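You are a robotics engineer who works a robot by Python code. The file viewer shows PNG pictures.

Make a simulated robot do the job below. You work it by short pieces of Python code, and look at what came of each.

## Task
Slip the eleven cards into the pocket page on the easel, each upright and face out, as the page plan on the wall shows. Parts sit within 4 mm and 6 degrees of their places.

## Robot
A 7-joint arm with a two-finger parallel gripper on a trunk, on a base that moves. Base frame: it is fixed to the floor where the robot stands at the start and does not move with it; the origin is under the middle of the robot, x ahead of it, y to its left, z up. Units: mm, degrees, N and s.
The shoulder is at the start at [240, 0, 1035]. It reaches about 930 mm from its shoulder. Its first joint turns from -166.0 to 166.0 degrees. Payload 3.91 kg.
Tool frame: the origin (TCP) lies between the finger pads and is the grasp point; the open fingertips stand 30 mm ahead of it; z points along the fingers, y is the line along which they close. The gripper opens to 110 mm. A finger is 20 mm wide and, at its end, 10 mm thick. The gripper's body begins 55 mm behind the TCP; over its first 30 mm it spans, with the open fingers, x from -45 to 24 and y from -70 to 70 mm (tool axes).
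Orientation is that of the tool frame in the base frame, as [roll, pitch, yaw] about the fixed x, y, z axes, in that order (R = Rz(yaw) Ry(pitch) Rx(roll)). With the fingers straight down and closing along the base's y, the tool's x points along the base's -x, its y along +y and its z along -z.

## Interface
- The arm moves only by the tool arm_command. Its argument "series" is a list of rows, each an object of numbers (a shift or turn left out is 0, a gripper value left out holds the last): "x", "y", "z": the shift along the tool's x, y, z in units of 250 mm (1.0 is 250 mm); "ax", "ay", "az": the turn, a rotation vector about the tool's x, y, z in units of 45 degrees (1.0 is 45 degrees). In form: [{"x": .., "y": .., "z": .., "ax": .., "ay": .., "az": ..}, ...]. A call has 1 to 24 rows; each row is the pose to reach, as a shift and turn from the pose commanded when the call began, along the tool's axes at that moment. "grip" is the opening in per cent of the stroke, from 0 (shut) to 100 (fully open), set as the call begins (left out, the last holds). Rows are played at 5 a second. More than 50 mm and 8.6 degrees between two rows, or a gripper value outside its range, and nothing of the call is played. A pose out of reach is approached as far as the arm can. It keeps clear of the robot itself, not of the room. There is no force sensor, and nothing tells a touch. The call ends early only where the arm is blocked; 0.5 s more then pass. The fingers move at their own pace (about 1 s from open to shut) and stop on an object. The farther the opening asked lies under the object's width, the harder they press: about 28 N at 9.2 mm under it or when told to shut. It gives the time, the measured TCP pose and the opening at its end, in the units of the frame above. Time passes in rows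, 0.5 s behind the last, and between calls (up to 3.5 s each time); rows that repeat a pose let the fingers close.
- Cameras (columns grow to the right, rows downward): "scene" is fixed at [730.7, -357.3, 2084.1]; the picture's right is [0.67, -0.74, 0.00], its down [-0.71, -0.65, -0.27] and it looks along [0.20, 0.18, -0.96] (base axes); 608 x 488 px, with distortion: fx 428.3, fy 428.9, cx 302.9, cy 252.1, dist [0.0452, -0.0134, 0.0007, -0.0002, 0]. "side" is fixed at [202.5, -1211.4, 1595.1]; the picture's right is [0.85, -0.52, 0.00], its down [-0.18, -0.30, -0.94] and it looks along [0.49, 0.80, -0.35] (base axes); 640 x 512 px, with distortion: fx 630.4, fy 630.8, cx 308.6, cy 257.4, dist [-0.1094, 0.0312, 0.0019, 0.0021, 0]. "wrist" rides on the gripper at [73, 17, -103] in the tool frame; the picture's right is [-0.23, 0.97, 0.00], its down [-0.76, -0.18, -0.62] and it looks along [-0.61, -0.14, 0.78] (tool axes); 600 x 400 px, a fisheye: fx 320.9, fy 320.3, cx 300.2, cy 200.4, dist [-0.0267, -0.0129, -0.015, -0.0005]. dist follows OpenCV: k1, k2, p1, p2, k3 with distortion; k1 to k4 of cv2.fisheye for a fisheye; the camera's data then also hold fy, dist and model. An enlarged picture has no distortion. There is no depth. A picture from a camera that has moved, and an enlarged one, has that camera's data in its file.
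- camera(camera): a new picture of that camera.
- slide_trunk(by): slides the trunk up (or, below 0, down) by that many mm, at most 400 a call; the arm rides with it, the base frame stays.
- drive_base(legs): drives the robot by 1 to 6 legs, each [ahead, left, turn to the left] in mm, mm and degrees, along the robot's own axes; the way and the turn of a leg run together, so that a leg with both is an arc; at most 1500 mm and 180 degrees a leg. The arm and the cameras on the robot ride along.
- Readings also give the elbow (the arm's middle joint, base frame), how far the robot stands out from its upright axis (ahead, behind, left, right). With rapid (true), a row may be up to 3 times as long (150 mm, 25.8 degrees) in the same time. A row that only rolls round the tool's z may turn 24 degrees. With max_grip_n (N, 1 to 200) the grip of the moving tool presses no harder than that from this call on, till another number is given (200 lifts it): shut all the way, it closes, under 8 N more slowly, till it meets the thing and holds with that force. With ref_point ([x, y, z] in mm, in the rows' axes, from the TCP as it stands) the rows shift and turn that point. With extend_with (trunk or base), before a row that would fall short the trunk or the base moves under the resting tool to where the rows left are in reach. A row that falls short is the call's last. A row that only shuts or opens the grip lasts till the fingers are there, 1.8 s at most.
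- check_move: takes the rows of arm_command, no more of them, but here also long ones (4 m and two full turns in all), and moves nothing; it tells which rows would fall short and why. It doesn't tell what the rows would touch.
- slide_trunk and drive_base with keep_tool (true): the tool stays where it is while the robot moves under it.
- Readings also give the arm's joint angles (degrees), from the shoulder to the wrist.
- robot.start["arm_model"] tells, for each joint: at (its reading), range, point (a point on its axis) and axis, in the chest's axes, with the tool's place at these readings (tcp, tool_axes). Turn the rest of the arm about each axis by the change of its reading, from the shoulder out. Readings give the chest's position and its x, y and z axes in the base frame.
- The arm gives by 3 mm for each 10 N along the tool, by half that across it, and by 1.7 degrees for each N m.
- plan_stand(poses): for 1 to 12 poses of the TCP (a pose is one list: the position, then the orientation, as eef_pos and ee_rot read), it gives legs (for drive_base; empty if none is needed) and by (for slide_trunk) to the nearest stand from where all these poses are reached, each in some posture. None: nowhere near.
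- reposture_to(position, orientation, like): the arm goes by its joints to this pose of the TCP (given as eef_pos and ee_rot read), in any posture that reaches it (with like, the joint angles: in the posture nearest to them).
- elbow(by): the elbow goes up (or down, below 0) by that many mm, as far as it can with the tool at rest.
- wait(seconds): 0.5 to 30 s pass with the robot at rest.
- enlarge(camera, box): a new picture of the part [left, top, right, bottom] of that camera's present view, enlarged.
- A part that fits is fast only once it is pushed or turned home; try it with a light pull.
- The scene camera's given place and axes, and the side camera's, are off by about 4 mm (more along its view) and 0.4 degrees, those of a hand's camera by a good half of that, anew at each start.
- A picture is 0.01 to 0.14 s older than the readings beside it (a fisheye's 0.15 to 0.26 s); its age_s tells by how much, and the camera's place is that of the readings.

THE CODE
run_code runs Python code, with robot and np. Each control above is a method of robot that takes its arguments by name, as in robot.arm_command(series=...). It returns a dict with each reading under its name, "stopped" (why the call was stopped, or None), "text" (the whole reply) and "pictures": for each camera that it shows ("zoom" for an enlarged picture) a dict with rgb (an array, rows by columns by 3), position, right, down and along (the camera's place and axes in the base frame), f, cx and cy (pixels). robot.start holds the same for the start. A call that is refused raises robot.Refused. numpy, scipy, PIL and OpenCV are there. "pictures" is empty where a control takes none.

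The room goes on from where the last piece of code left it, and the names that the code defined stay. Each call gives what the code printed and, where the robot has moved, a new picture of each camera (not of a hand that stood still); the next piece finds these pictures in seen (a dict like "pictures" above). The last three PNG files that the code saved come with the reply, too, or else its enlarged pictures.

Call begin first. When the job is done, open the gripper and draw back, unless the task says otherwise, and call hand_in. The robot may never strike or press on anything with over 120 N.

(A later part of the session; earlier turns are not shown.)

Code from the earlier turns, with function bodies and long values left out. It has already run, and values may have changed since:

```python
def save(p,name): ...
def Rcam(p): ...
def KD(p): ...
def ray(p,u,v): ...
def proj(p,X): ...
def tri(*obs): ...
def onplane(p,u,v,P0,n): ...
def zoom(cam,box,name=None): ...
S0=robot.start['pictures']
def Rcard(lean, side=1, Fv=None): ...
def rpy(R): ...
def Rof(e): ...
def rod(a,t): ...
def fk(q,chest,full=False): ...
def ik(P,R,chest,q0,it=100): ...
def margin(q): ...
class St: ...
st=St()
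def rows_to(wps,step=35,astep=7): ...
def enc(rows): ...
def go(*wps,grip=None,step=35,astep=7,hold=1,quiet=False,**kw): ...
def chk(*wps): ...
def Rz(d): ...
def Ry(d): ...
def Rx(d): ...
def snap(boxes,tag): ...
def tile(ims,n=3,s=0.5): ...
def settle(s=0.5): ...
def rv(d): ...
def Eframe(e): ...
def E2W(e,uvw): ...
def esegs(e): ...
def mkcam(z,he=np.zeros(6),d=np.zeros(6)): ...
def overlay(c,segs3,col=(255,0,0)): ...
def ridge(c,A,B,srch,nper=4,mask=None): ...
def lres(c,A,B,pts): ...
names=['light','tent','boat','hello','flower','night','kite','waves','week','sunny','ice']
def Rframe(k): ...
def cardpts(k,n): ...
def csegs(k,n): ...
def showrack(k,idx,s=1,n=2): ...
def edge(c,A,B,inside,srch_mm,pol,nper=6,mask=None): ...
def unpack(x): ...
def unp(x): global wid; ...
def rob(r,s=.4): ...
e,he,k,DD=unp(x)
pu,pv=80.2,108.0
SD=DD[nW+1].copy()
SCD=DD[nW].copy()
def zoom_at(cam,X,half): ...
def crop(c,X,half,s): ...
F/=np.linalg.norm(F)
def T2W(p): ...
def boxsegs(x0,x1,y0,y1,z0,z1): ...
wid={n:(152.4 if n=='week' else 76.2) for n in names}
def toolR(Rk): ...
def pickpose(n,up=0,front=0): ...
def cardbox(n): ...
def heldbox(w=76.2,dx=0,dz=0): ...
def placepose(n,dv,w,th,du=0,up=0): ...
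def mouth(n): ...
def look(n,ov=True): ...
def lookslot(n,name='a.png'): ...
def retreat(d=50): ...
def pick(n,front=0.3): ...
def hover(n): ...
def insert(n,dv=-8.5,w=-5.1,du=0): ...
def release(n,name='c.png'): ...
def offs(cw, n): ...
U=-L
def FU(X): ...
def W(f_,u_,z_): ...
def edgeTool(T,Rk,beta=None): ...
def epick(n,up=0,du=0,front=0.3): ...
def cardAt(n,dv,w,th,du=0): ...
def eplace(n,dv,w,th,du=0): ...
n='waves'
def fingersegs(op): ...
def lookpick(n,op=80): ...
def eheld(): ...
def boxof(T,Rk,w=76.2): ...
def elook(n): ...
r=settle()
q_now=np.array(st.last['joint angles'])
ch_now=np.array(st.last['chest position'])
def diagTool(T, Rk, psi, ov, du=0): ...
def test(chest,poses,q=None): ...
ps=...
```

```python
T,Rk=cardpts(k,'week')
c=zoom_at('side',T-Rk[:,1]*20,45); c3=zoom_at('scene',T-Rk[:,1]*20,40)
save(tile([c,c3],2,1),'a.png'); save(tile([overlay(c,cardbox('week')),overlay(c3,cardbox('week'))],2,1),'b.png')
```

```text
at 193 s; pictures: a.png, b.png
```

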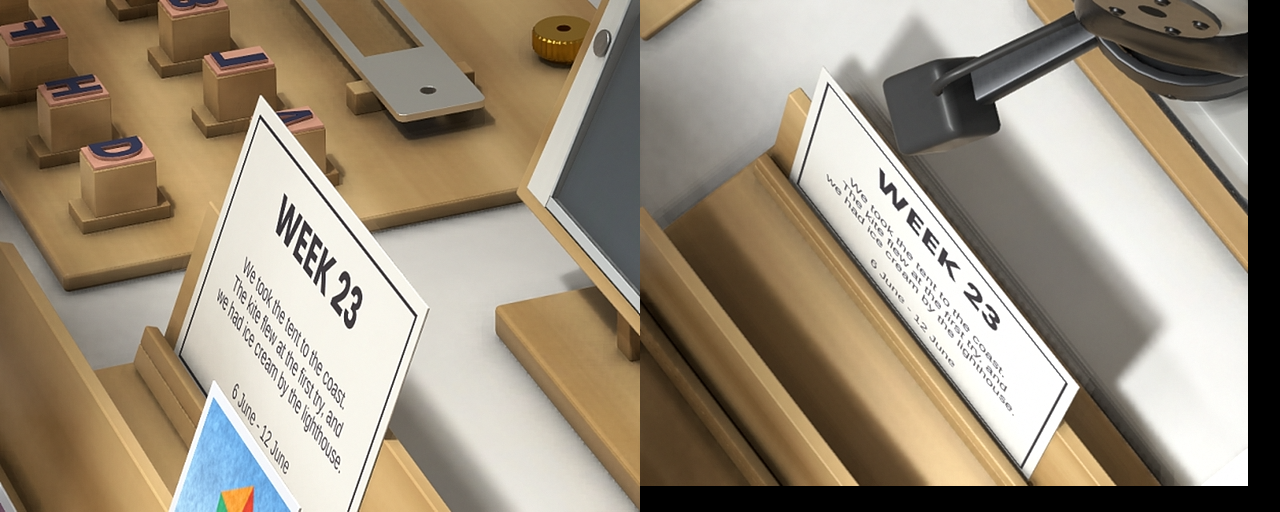

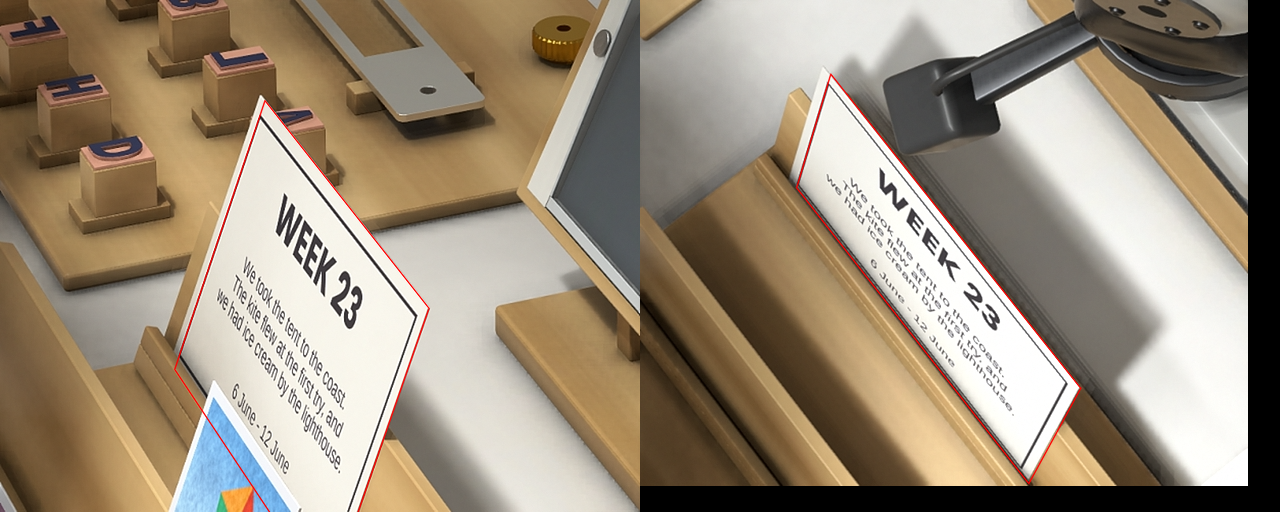

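```python
for cc,uv in [(c,(261,95)),(c,(429,308)),(c3,(824-640,66)),(c3,(1079-640,385))]:
    print((onplane(cc,*uv,T,Rk[:,2])-T)@Rk)
print((tri((c,261,95),(c3,184,66))[0]-T)@Rk,(tri((c,429,308),(c3,439,385))[0]-T)@Rk)
wid['week']=156.4; k[7+names.index('week')]-=2.0
PSI=30;WOV=13
def wpick(up=0,front=0.3):
    T,Rk=cardpts(k,'week'); return diagTool(T+Rk@[0,up,front],Rk,PSI,WOV)
def wplace(dv,w,th,du=0): return diagTool(*cardAt('week',dv,w,th,du),PSI,WOV)
chk(wpick(120),wpick(),wpick(135),wplace(20,40,12),wplace(5,-5,10),wplace(-15,-5,8),wplace(-32,-5,5.5))
go(wpick(120),grip=16,step=25,astep=6); go(wpick(28),step=20); settle()
cw=zoom_at('wrist',T2W((0,0,45)),90); c=zoom_at('side',T2W((0,0,45)),45)
save(tile([overlay(cw,cardbox('week')),overlay(c,cardbox('week'))],2,1),'b.png')
```

```text
[-80.23   0.05   0.  ]
[76.32 -0.03  0.  ]
[-80.1   -0.23   0.  ]
[75.25  0.68  0.  ]
[-79.97   0.15   0.14] [75.03 -0.6  -0.63]
every row is in reach
at [ 863.34  -76.01 1036.79] err [ 1.06 -1.79  0.71] [-0.13  0.14  0.1 ] open 32.5 q [-69.  97.  89. 108.  48.  90.  56.] elb [ 639.  213. 1209.]
at [832.23 -71.12 950.35] err [ 1.37  0.72 -0.75] [-0.23  0.14  0.  ] open 17.7 q [-73.  92.  98. 114.  56.  83.  58.] elb [ 616.  225. 1166.]
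at 199 s; pictures: scene, wrist, side, b.png
```

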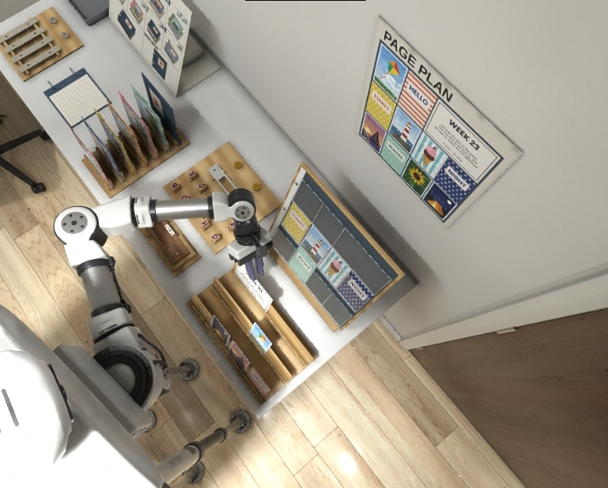

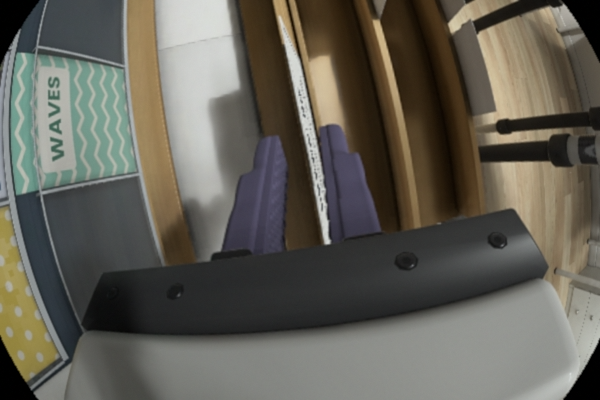

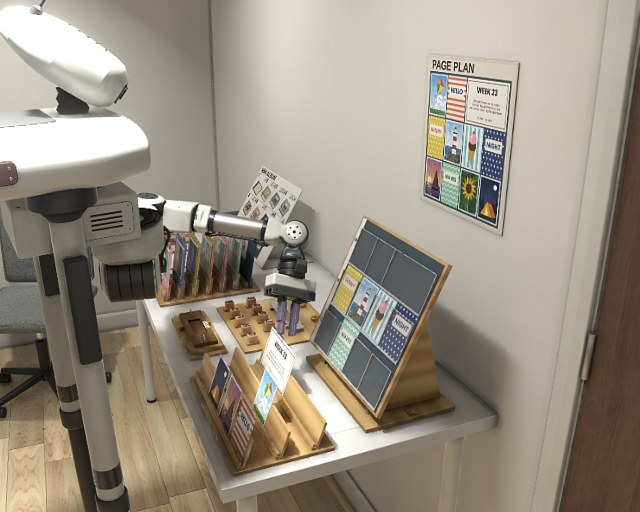

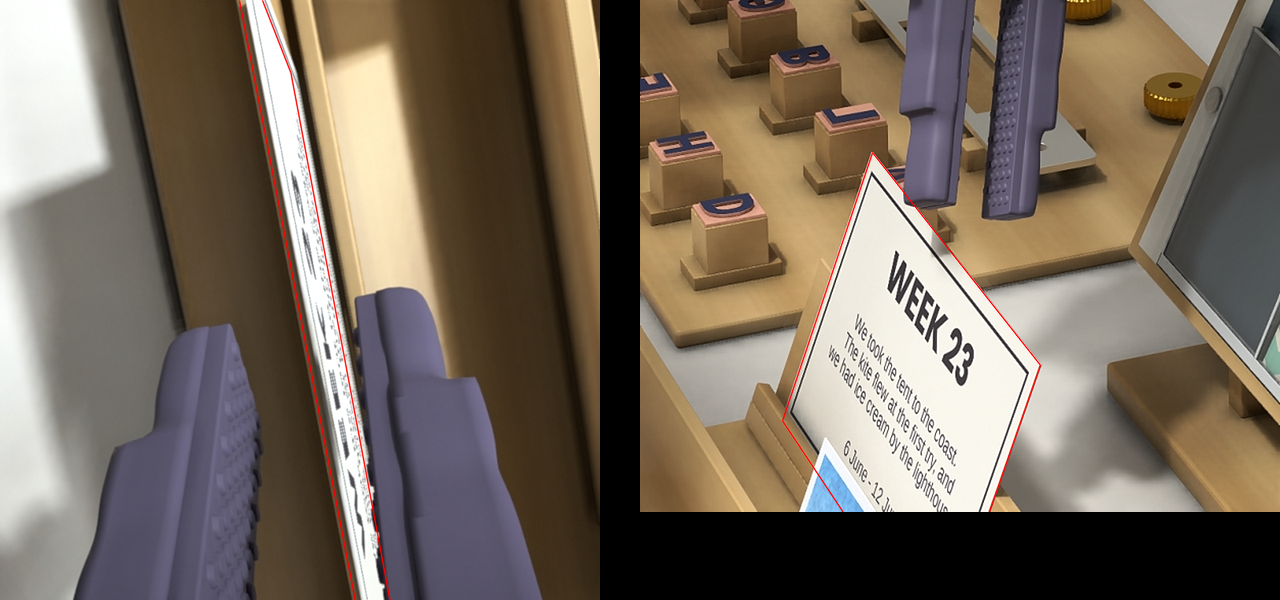

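```python
n='week'
go(wpick(0),step=7,grip=12,max_grip_n=20); r=go(grip=0,hold=2,quiet=True); r=settle(); print('grip',r['opening'])
go(wpick(20),step=6,quiet=True); go(wpick(140),step=20)
go(wplace(25,45,12),step=20,astep=4); go(wplace(8,3,10),step=8); settle()
def wheld():
    p=np.radians(PSI); z_=np.array([0,0,1.]); x_=np.array([1.,0,0])
    t_=-z_*np.cos(p)+x_*np.sin(p); r_=z_*np.sin(p)+x_*np.cos(p)
    return T2W(z_*30+t_*WOV),st.R@np.array([r_,t_,[0,1,0]]).T
def wlook():
    hb=boxof(*wheld(),156.4)
    cw=zoom_at('wrist',E2W(e,(2*pu-12,pv+3,-3)),50); cw2=zoom_at('wrist',E2W(e,(0,pv+3,-3)),50); c=zoom_at('side',E2W(e,(pu,pv+8,0)),42)
    ims=[cw,cw2,c]
    save(tile(ims,3,1),'a.png'); save(tile([overlay(dict(i,rgb=overlay(i,mouth('week'),(0,255,0))),hb) for i in ims],3,1),'b.png'); return ims
ims=wlook(); print(offs(ims[0],n))
```

```text
at [822.76 -69.63 924.04] err [ 1.64 -0.27  1.56] [-0.03  0.15  0.  ] open 13.6 q [-74.  90. 101. 115.  58.  81.  58.] elb [ 611.  229. 1159.]
grip 0.3
at [ 870.11  -77.07 1055.58] err [ 2.69 -0.53  0.52] [0.07 0.06 0.15] open 0.3 q [-68.  98.  88. 106.  46.  91.  55.] elb [ 646.  208. 1218.]
at [1013.13 -270.67 1285.58] err [0.47 0.47 0.42] [-0.06  0.01  0.07] open 0.3 q [-26. 116.  81.  58.  38. 103.  48.] elb [ 785.    2. 1328.]
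at [1047.47 -276.13 1251.47] err [ 1.23 -0.67  1.13] [ 0.17  0.04 -0.14] open 0.3 q [-19. 112.  85.  48.  42. 106.  53.] elb [ 805.  -33. 1304.]
[ 3.21 -1.79]
at 216 s; pictures: scene, wrist, side, a.png, b.png
```

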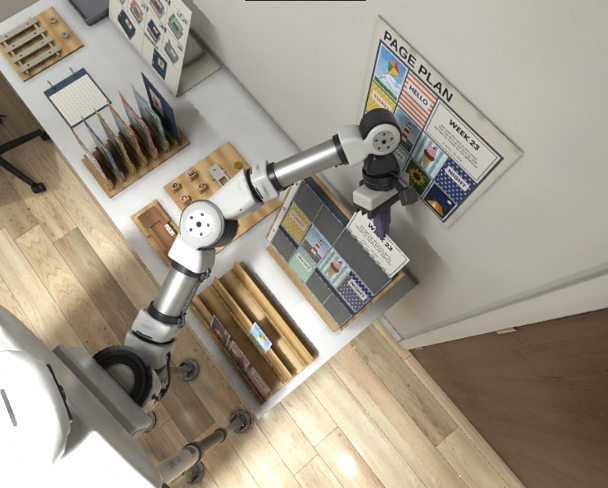

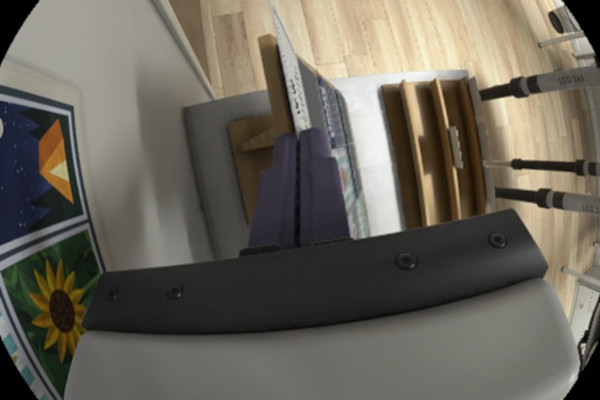

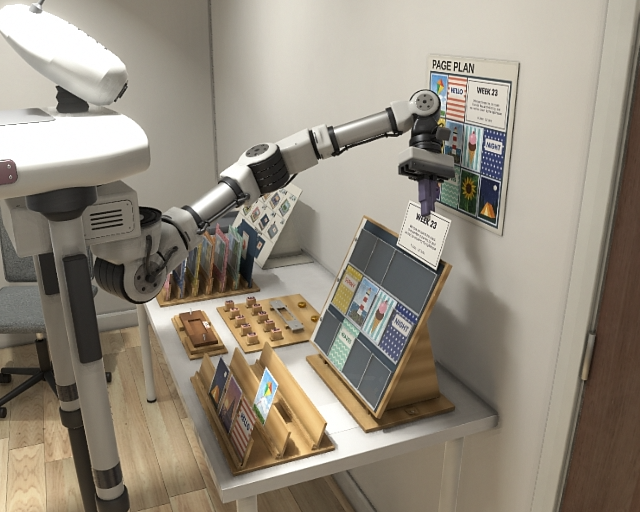

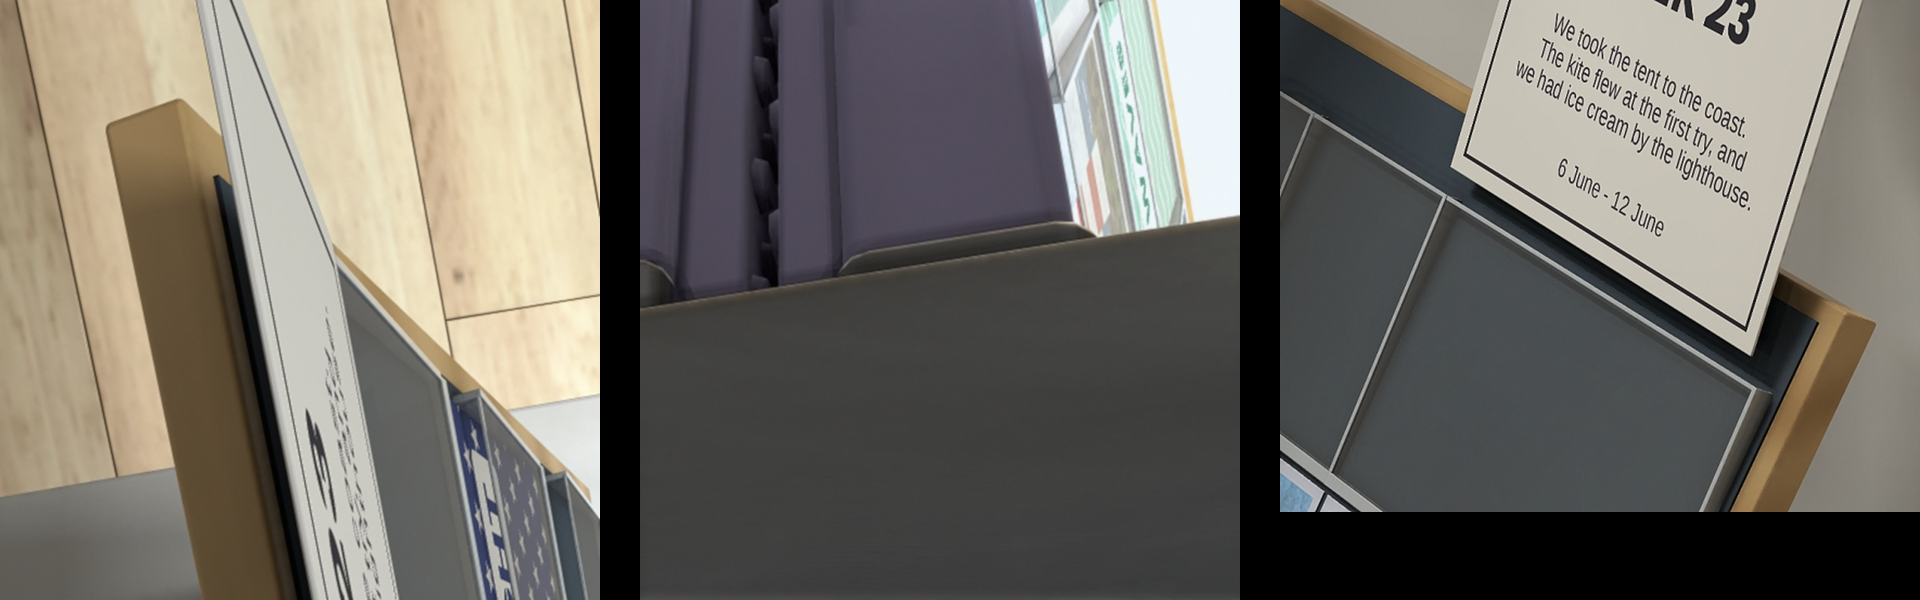

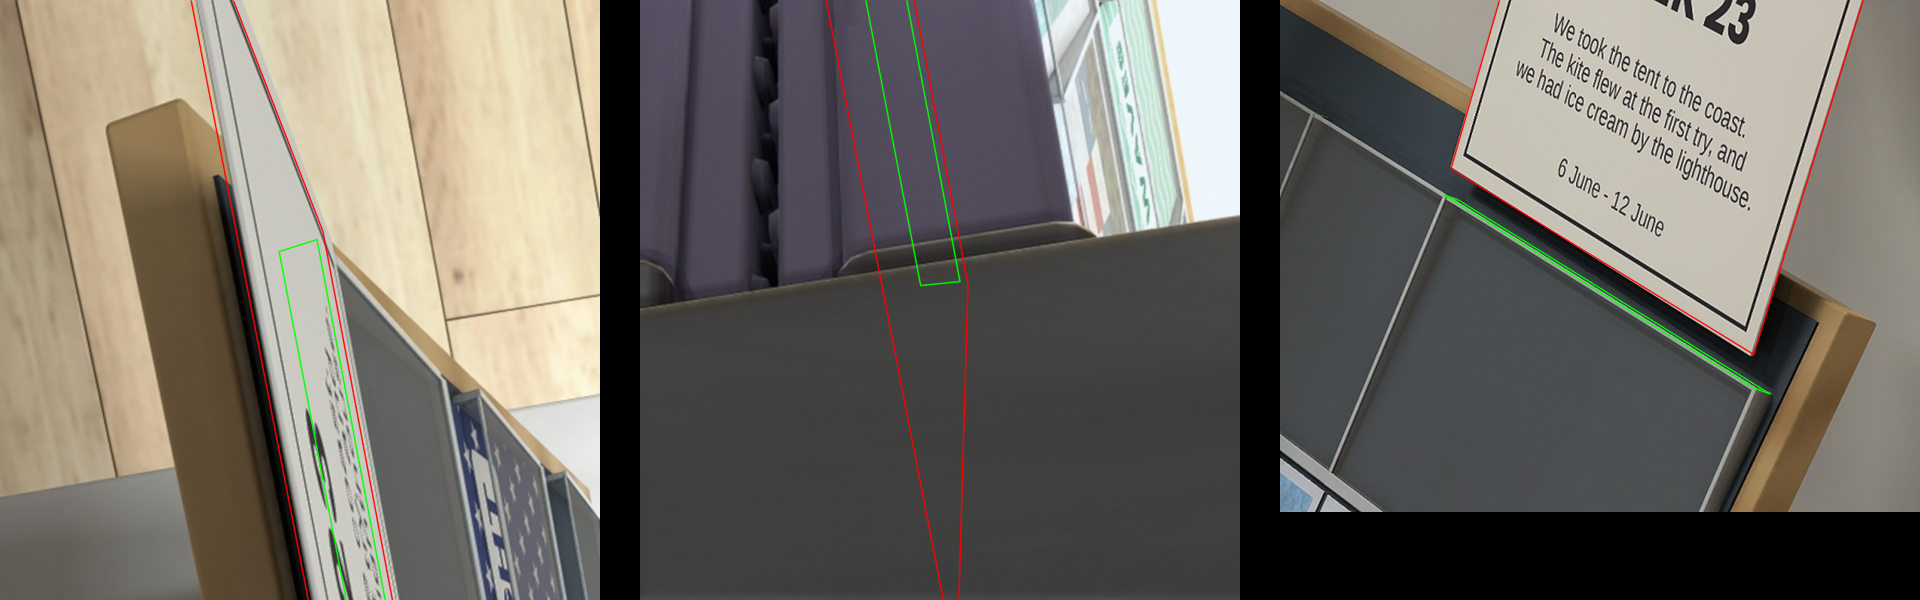

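```python
scC=mkcam(S0['scene'],d=SCD); sdC=mkcam(S0['side'],d=SD)
for a,b in [((445,226),(503,235)),((522,153),(520,61)),((379,17),(427,55))]:
    X,er=tri((scC,*a),(sdC,*b)); print('plan corner',FU(X),er)
for p in (wplace(8,3,10),wplace(5,-5,10),wplace(-32,-5,5.5)): print('wrist',FU(p[0]-p[1][:,2]*205))
go(wplace(5,-3.8,10),step=2.5); settle()
def wlook():
    hb=boxof(*wheld(),156.4)
    cw=zoom_at('wrist',E2W(e,(2*pu-12,pv+3,-3)),50); c=zoom_at('side',E2W(e,(pu,pv+8,0)),42)
    s1=crop(zoom_at('scene',E2W(e,(0,pv+5,-3)),30),E2W(e,(0,pv+5,-3)),100,2.5); s2=crop(zoom_at('scene',E2W(e,(2*pu,pv+5,-3)),30),E2W(e,(2*pu,pv+5,-3)),100,2.5)
    ims=[cw,c,s1,s2]
    save(tile(ims,2,1),'a.png'); save(tile([overlay(dict(i,rgb=overlay(i,mouth('week'),(0,255,0))),hb) for i in ims],2,1),'b.png'); return ims
ims=wlook(); print(offs(ims[0],n))
```

```text
plan corner [1207.12  191.93 1189.02] [2.6, 2.6]
plan corner [1201.57  199.1  1531.77] [1.7, 1.7]
plan corner [1200.02 -110.35 1529.17] [1.9, 1.9]
wrist [1123.75    5.3  1423.01]
wrist [1129.73    5.29 1416.92]
wrist [1136.02    5.28 1376.59]
at [1052.31 -276.9  1245.88] err [ 2.09 -0.2   0.22] [ 0.27 -0.05  0.11] open 0.3 q [-18. 112.  85.  47.  42. 106.  53.] elb [ 810.  -39. 1298.]
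None
at 217 s; pictures: scene, wrist, side, a.png, b.png
```

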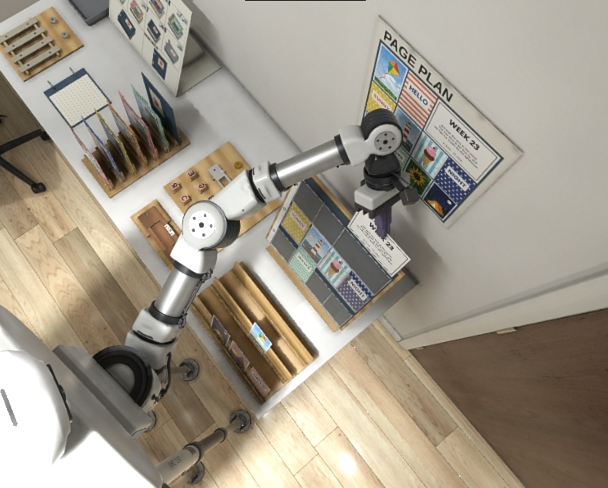

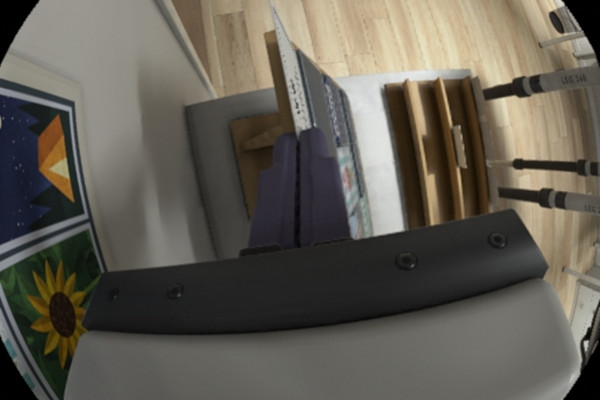

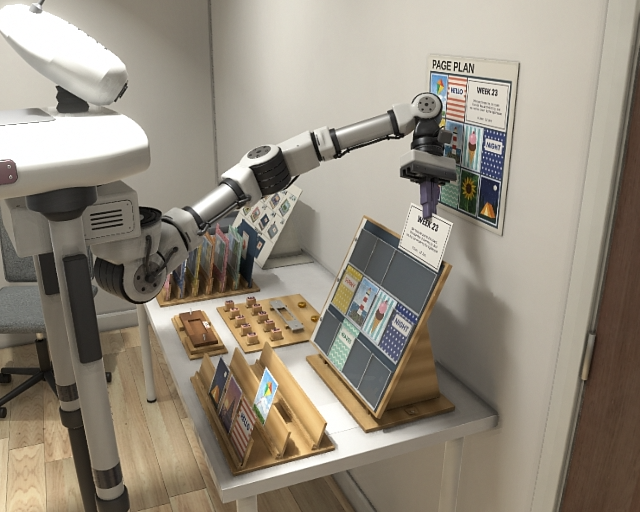

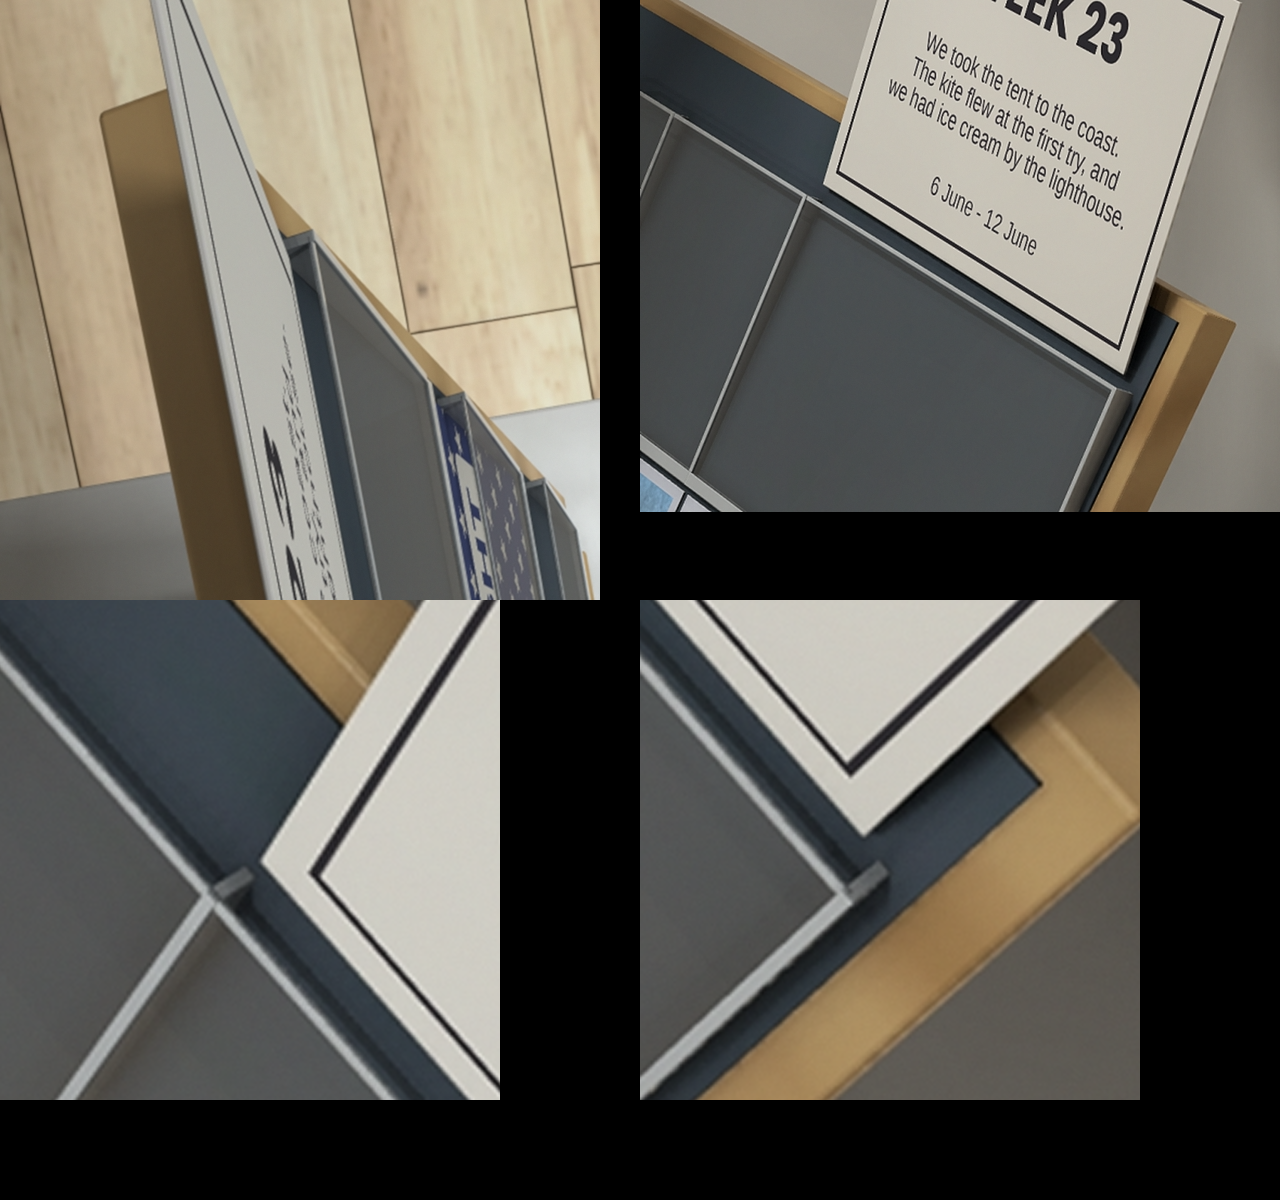

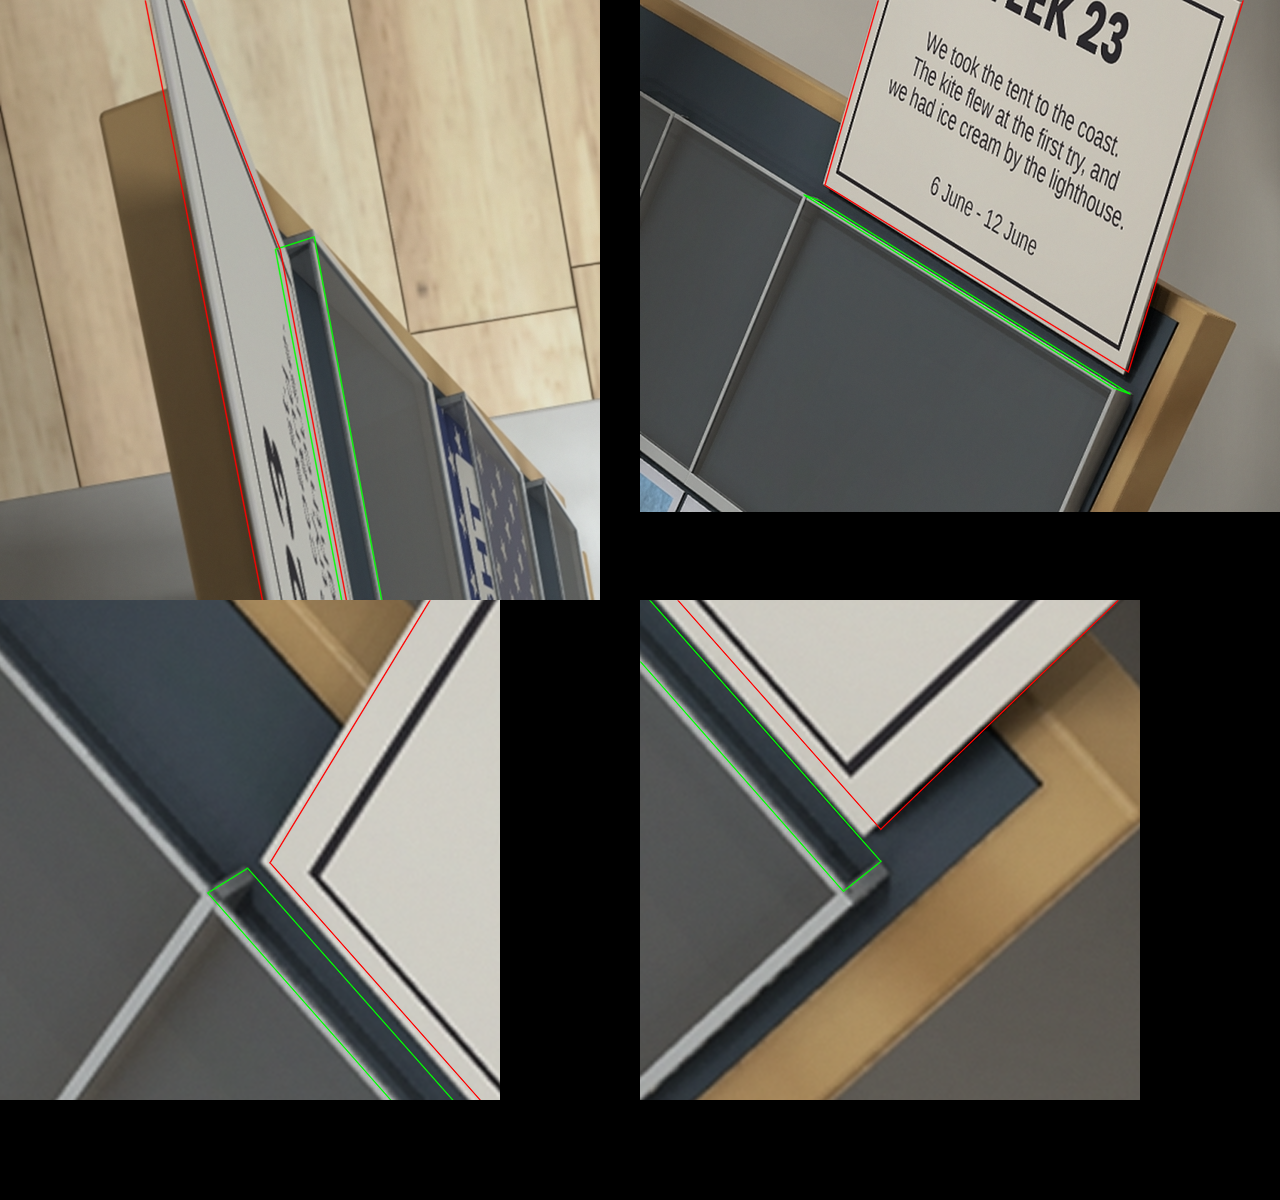

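```python
go(wplace(4.5,-4.6,10.5,1.6),step=1.5); settle(); ims=wlook()
```

```text
at [1051.61 -278.41 1245.35] err [0.89 0.91 1.35] [-0.06  0.18 -0.15] open 0.3 q [-19. 112.  85.  48.  42. 106.  53.] elb [ 805.  -36. 1299.]
at 218 s; pictures: scene, wrist, side, a.png, b.png
```

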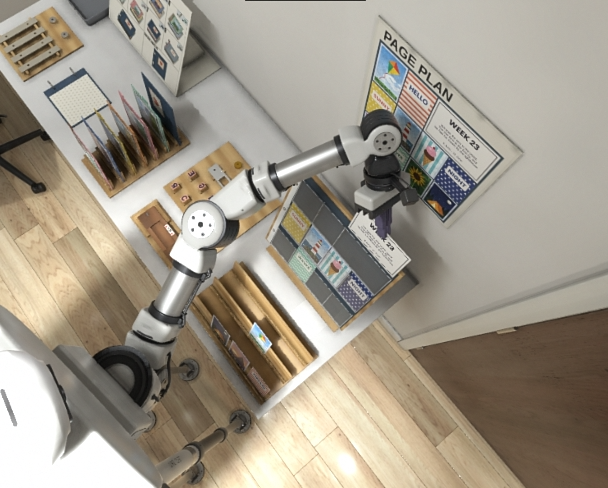

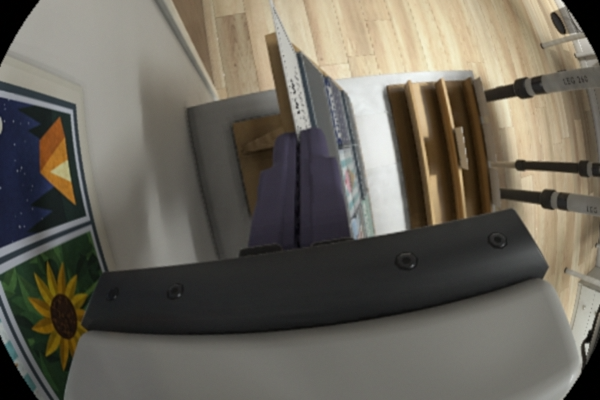

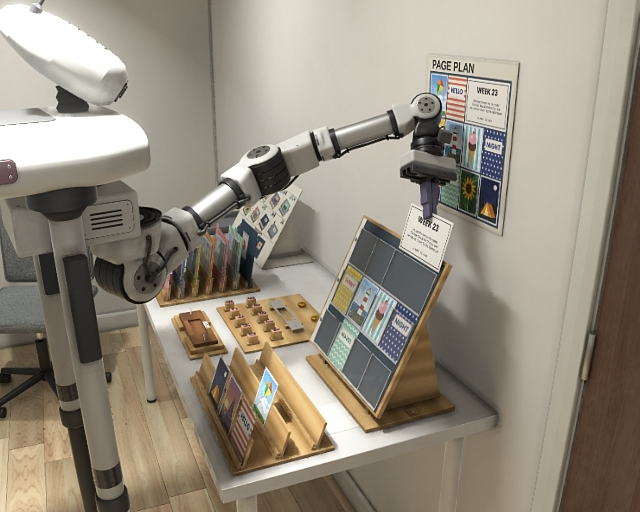

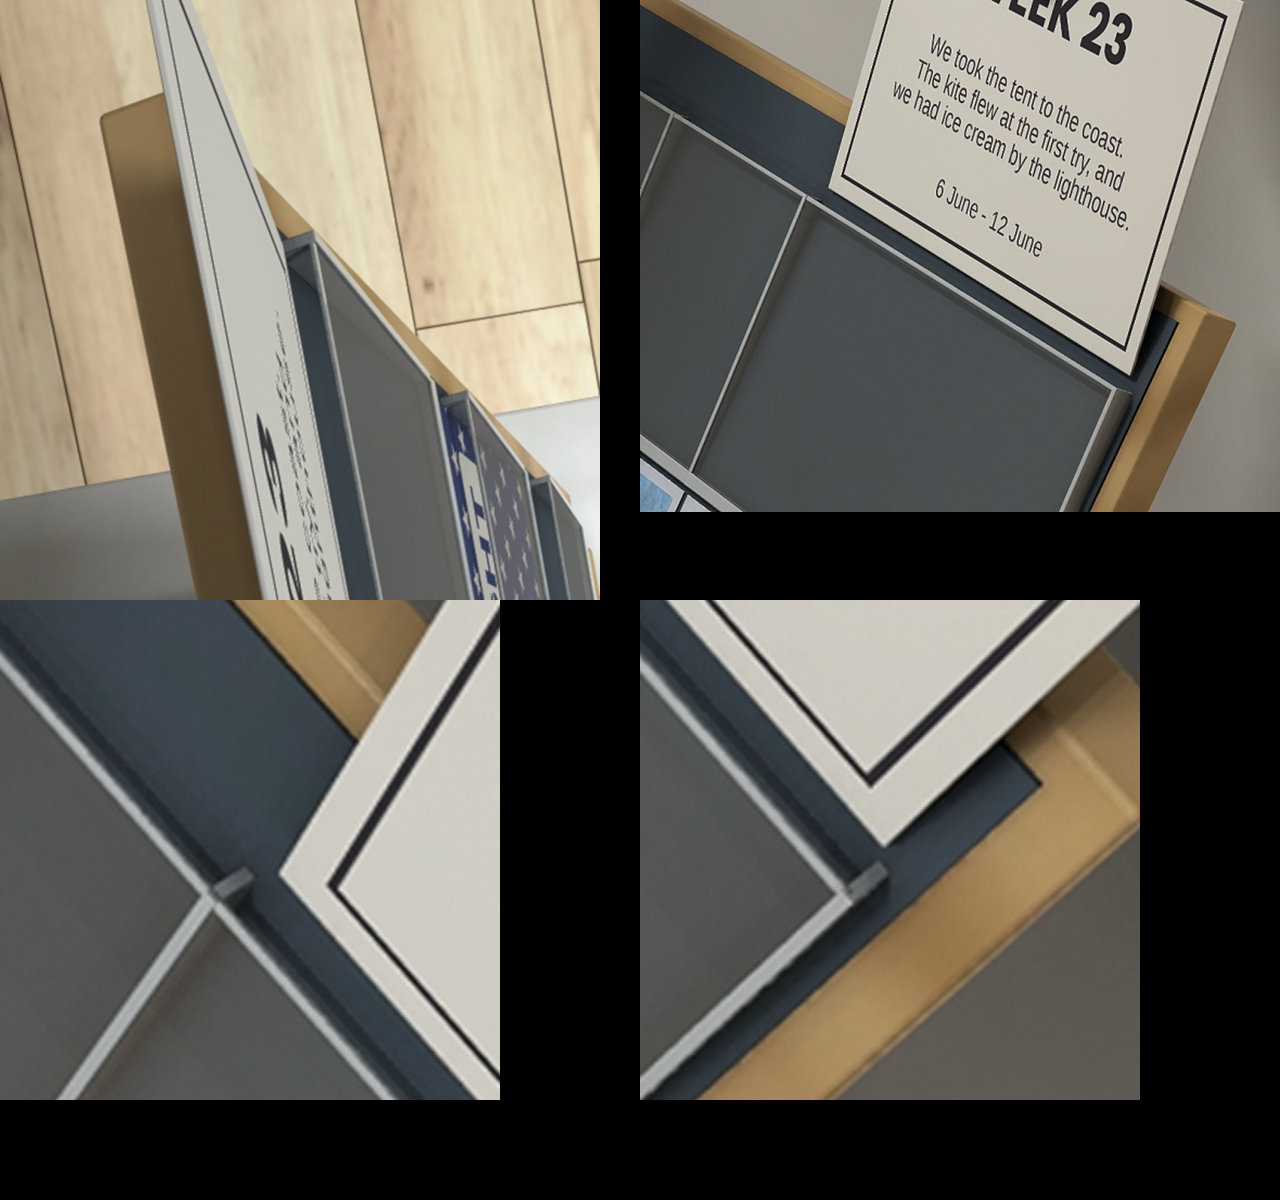

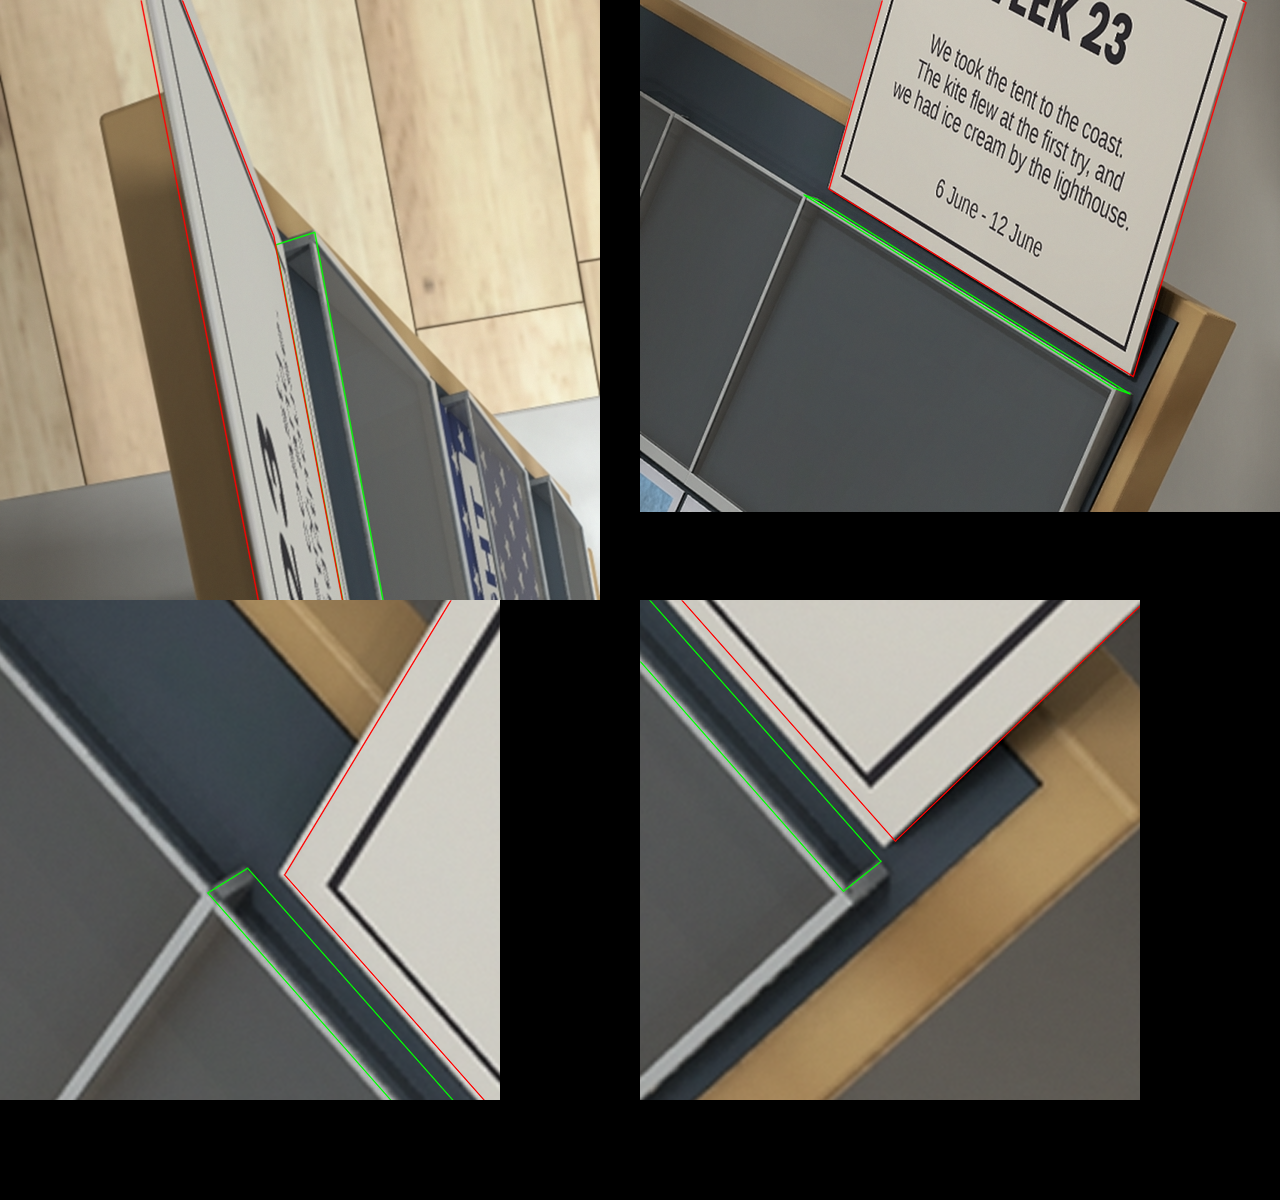

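```python
go(wplace(3,-4.9,10.5,1.1),wplace(-7,-4.9,10,1.1),step=2); settle(); ims=wlook()
```

```text
at [1048.12 -277.35 1234.54] err [ 1.48 -1.75  0.66] [-0.14 -0.22 -0.1 ] open 0.3 q [-20. 111.  85.  51.  42. 104.  53.] elb [ 807.  -22. 1292.]
at 220 s; pictures: scene, wrist, side, a.png, b.png
```

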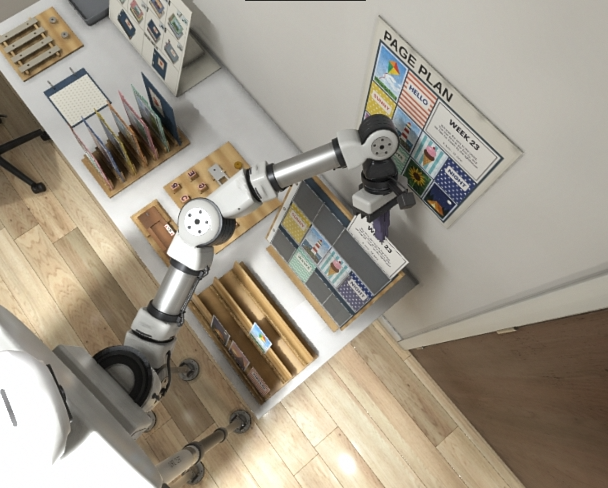

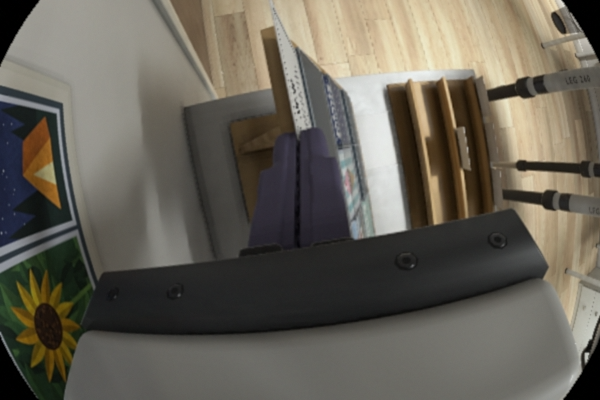

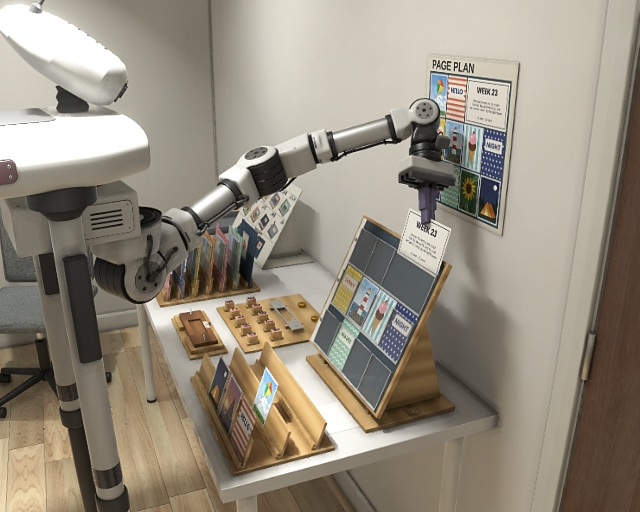

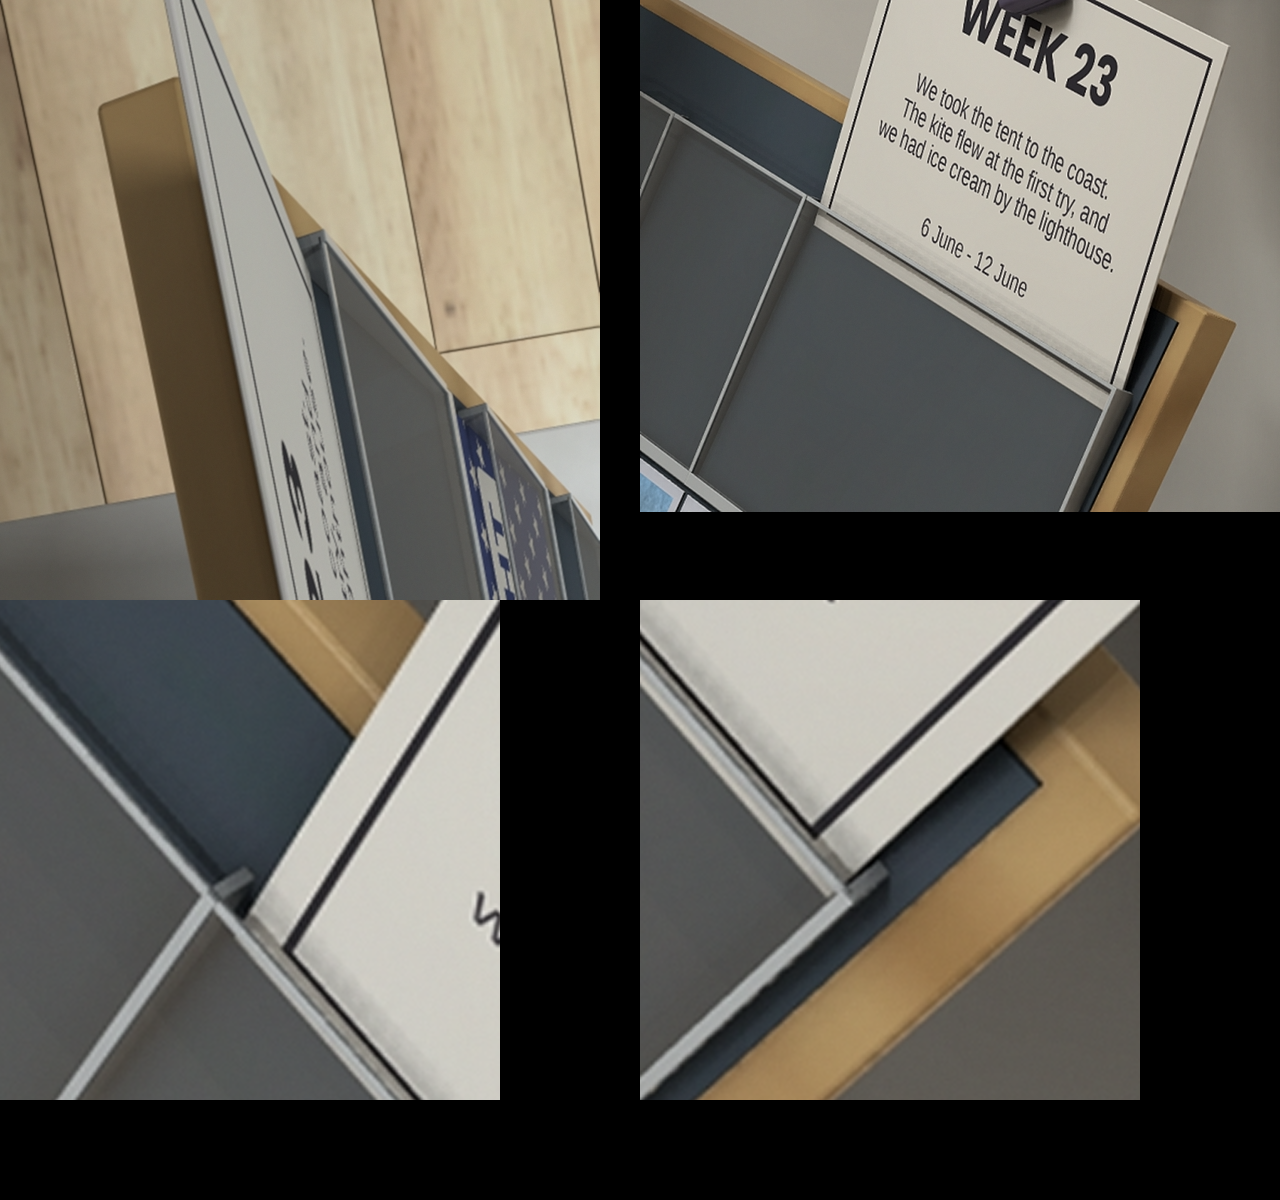

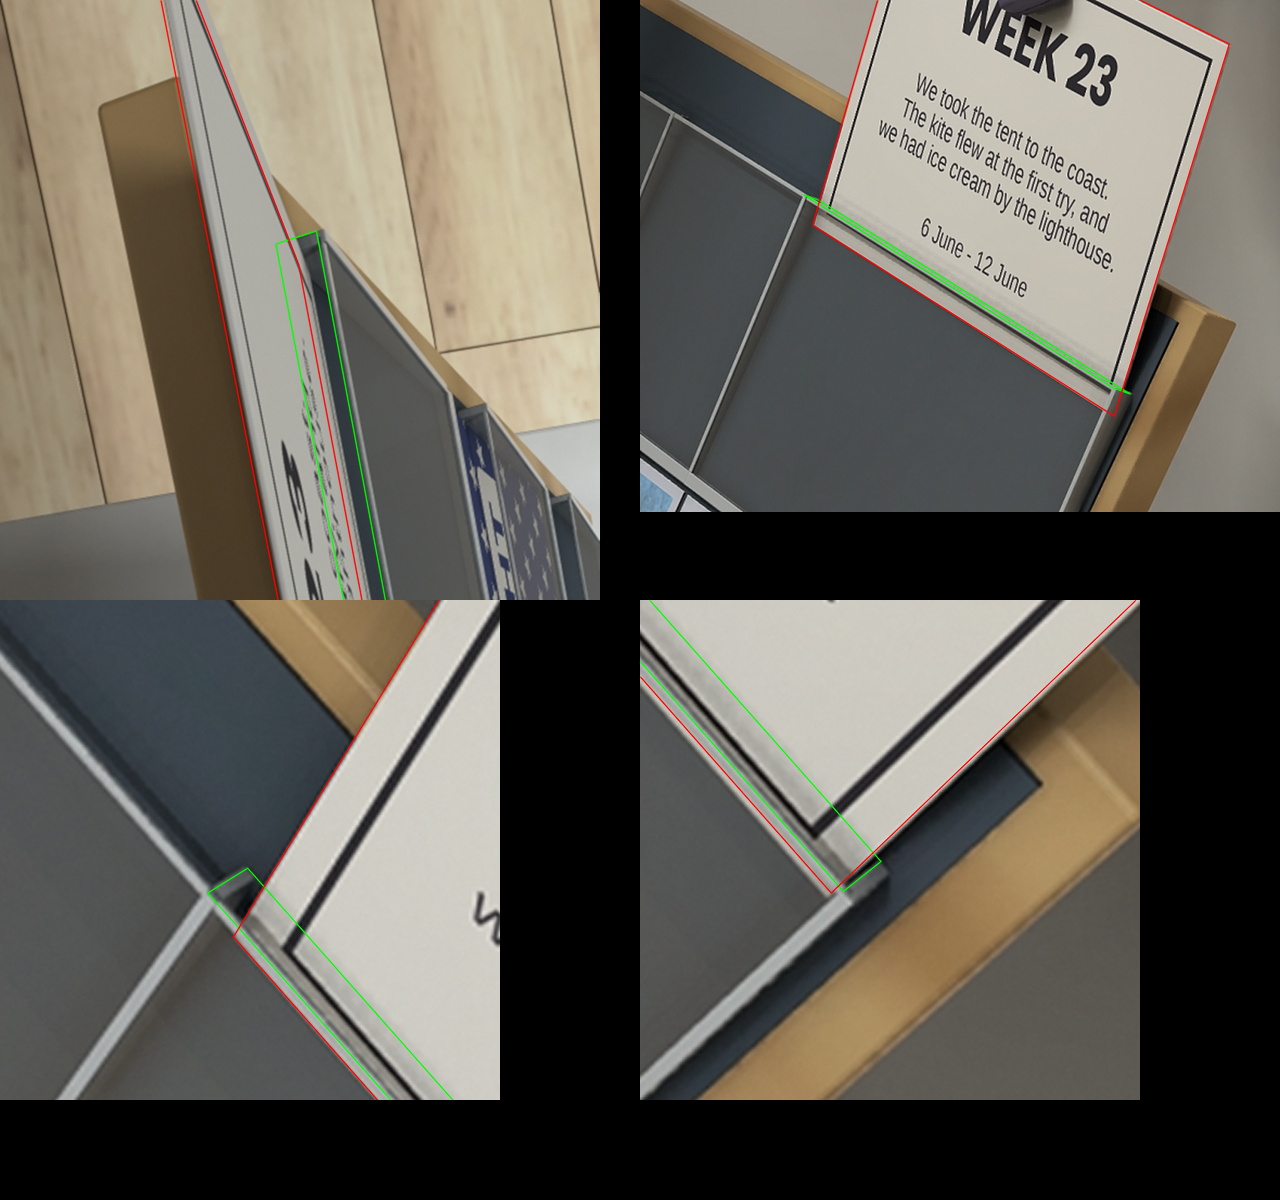

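```python
print(FU(wplace(-25,-5,6.8)[0]-wplace(-25,-5,6.8)[1][:,2]*205))
go(wplace(-17,-5.0,8,0.7),wplace(-25,-5.0,6.8,0.6),step=2); settle(); ims=wlook()
```

```text
[1132.7     5.29 1385.07]
at [1046.84 -276.63 1216.36] err [ 1.46 -1.07 -0.26] [-0.15 -0.14 -0.07] open 0.3 q [-20. 109.  86.  51.  42. 105.  52.] elb [ 812.  -25. 1282.]
at 223 s; pictures: scene, wrist, side, a.png, b.png
```

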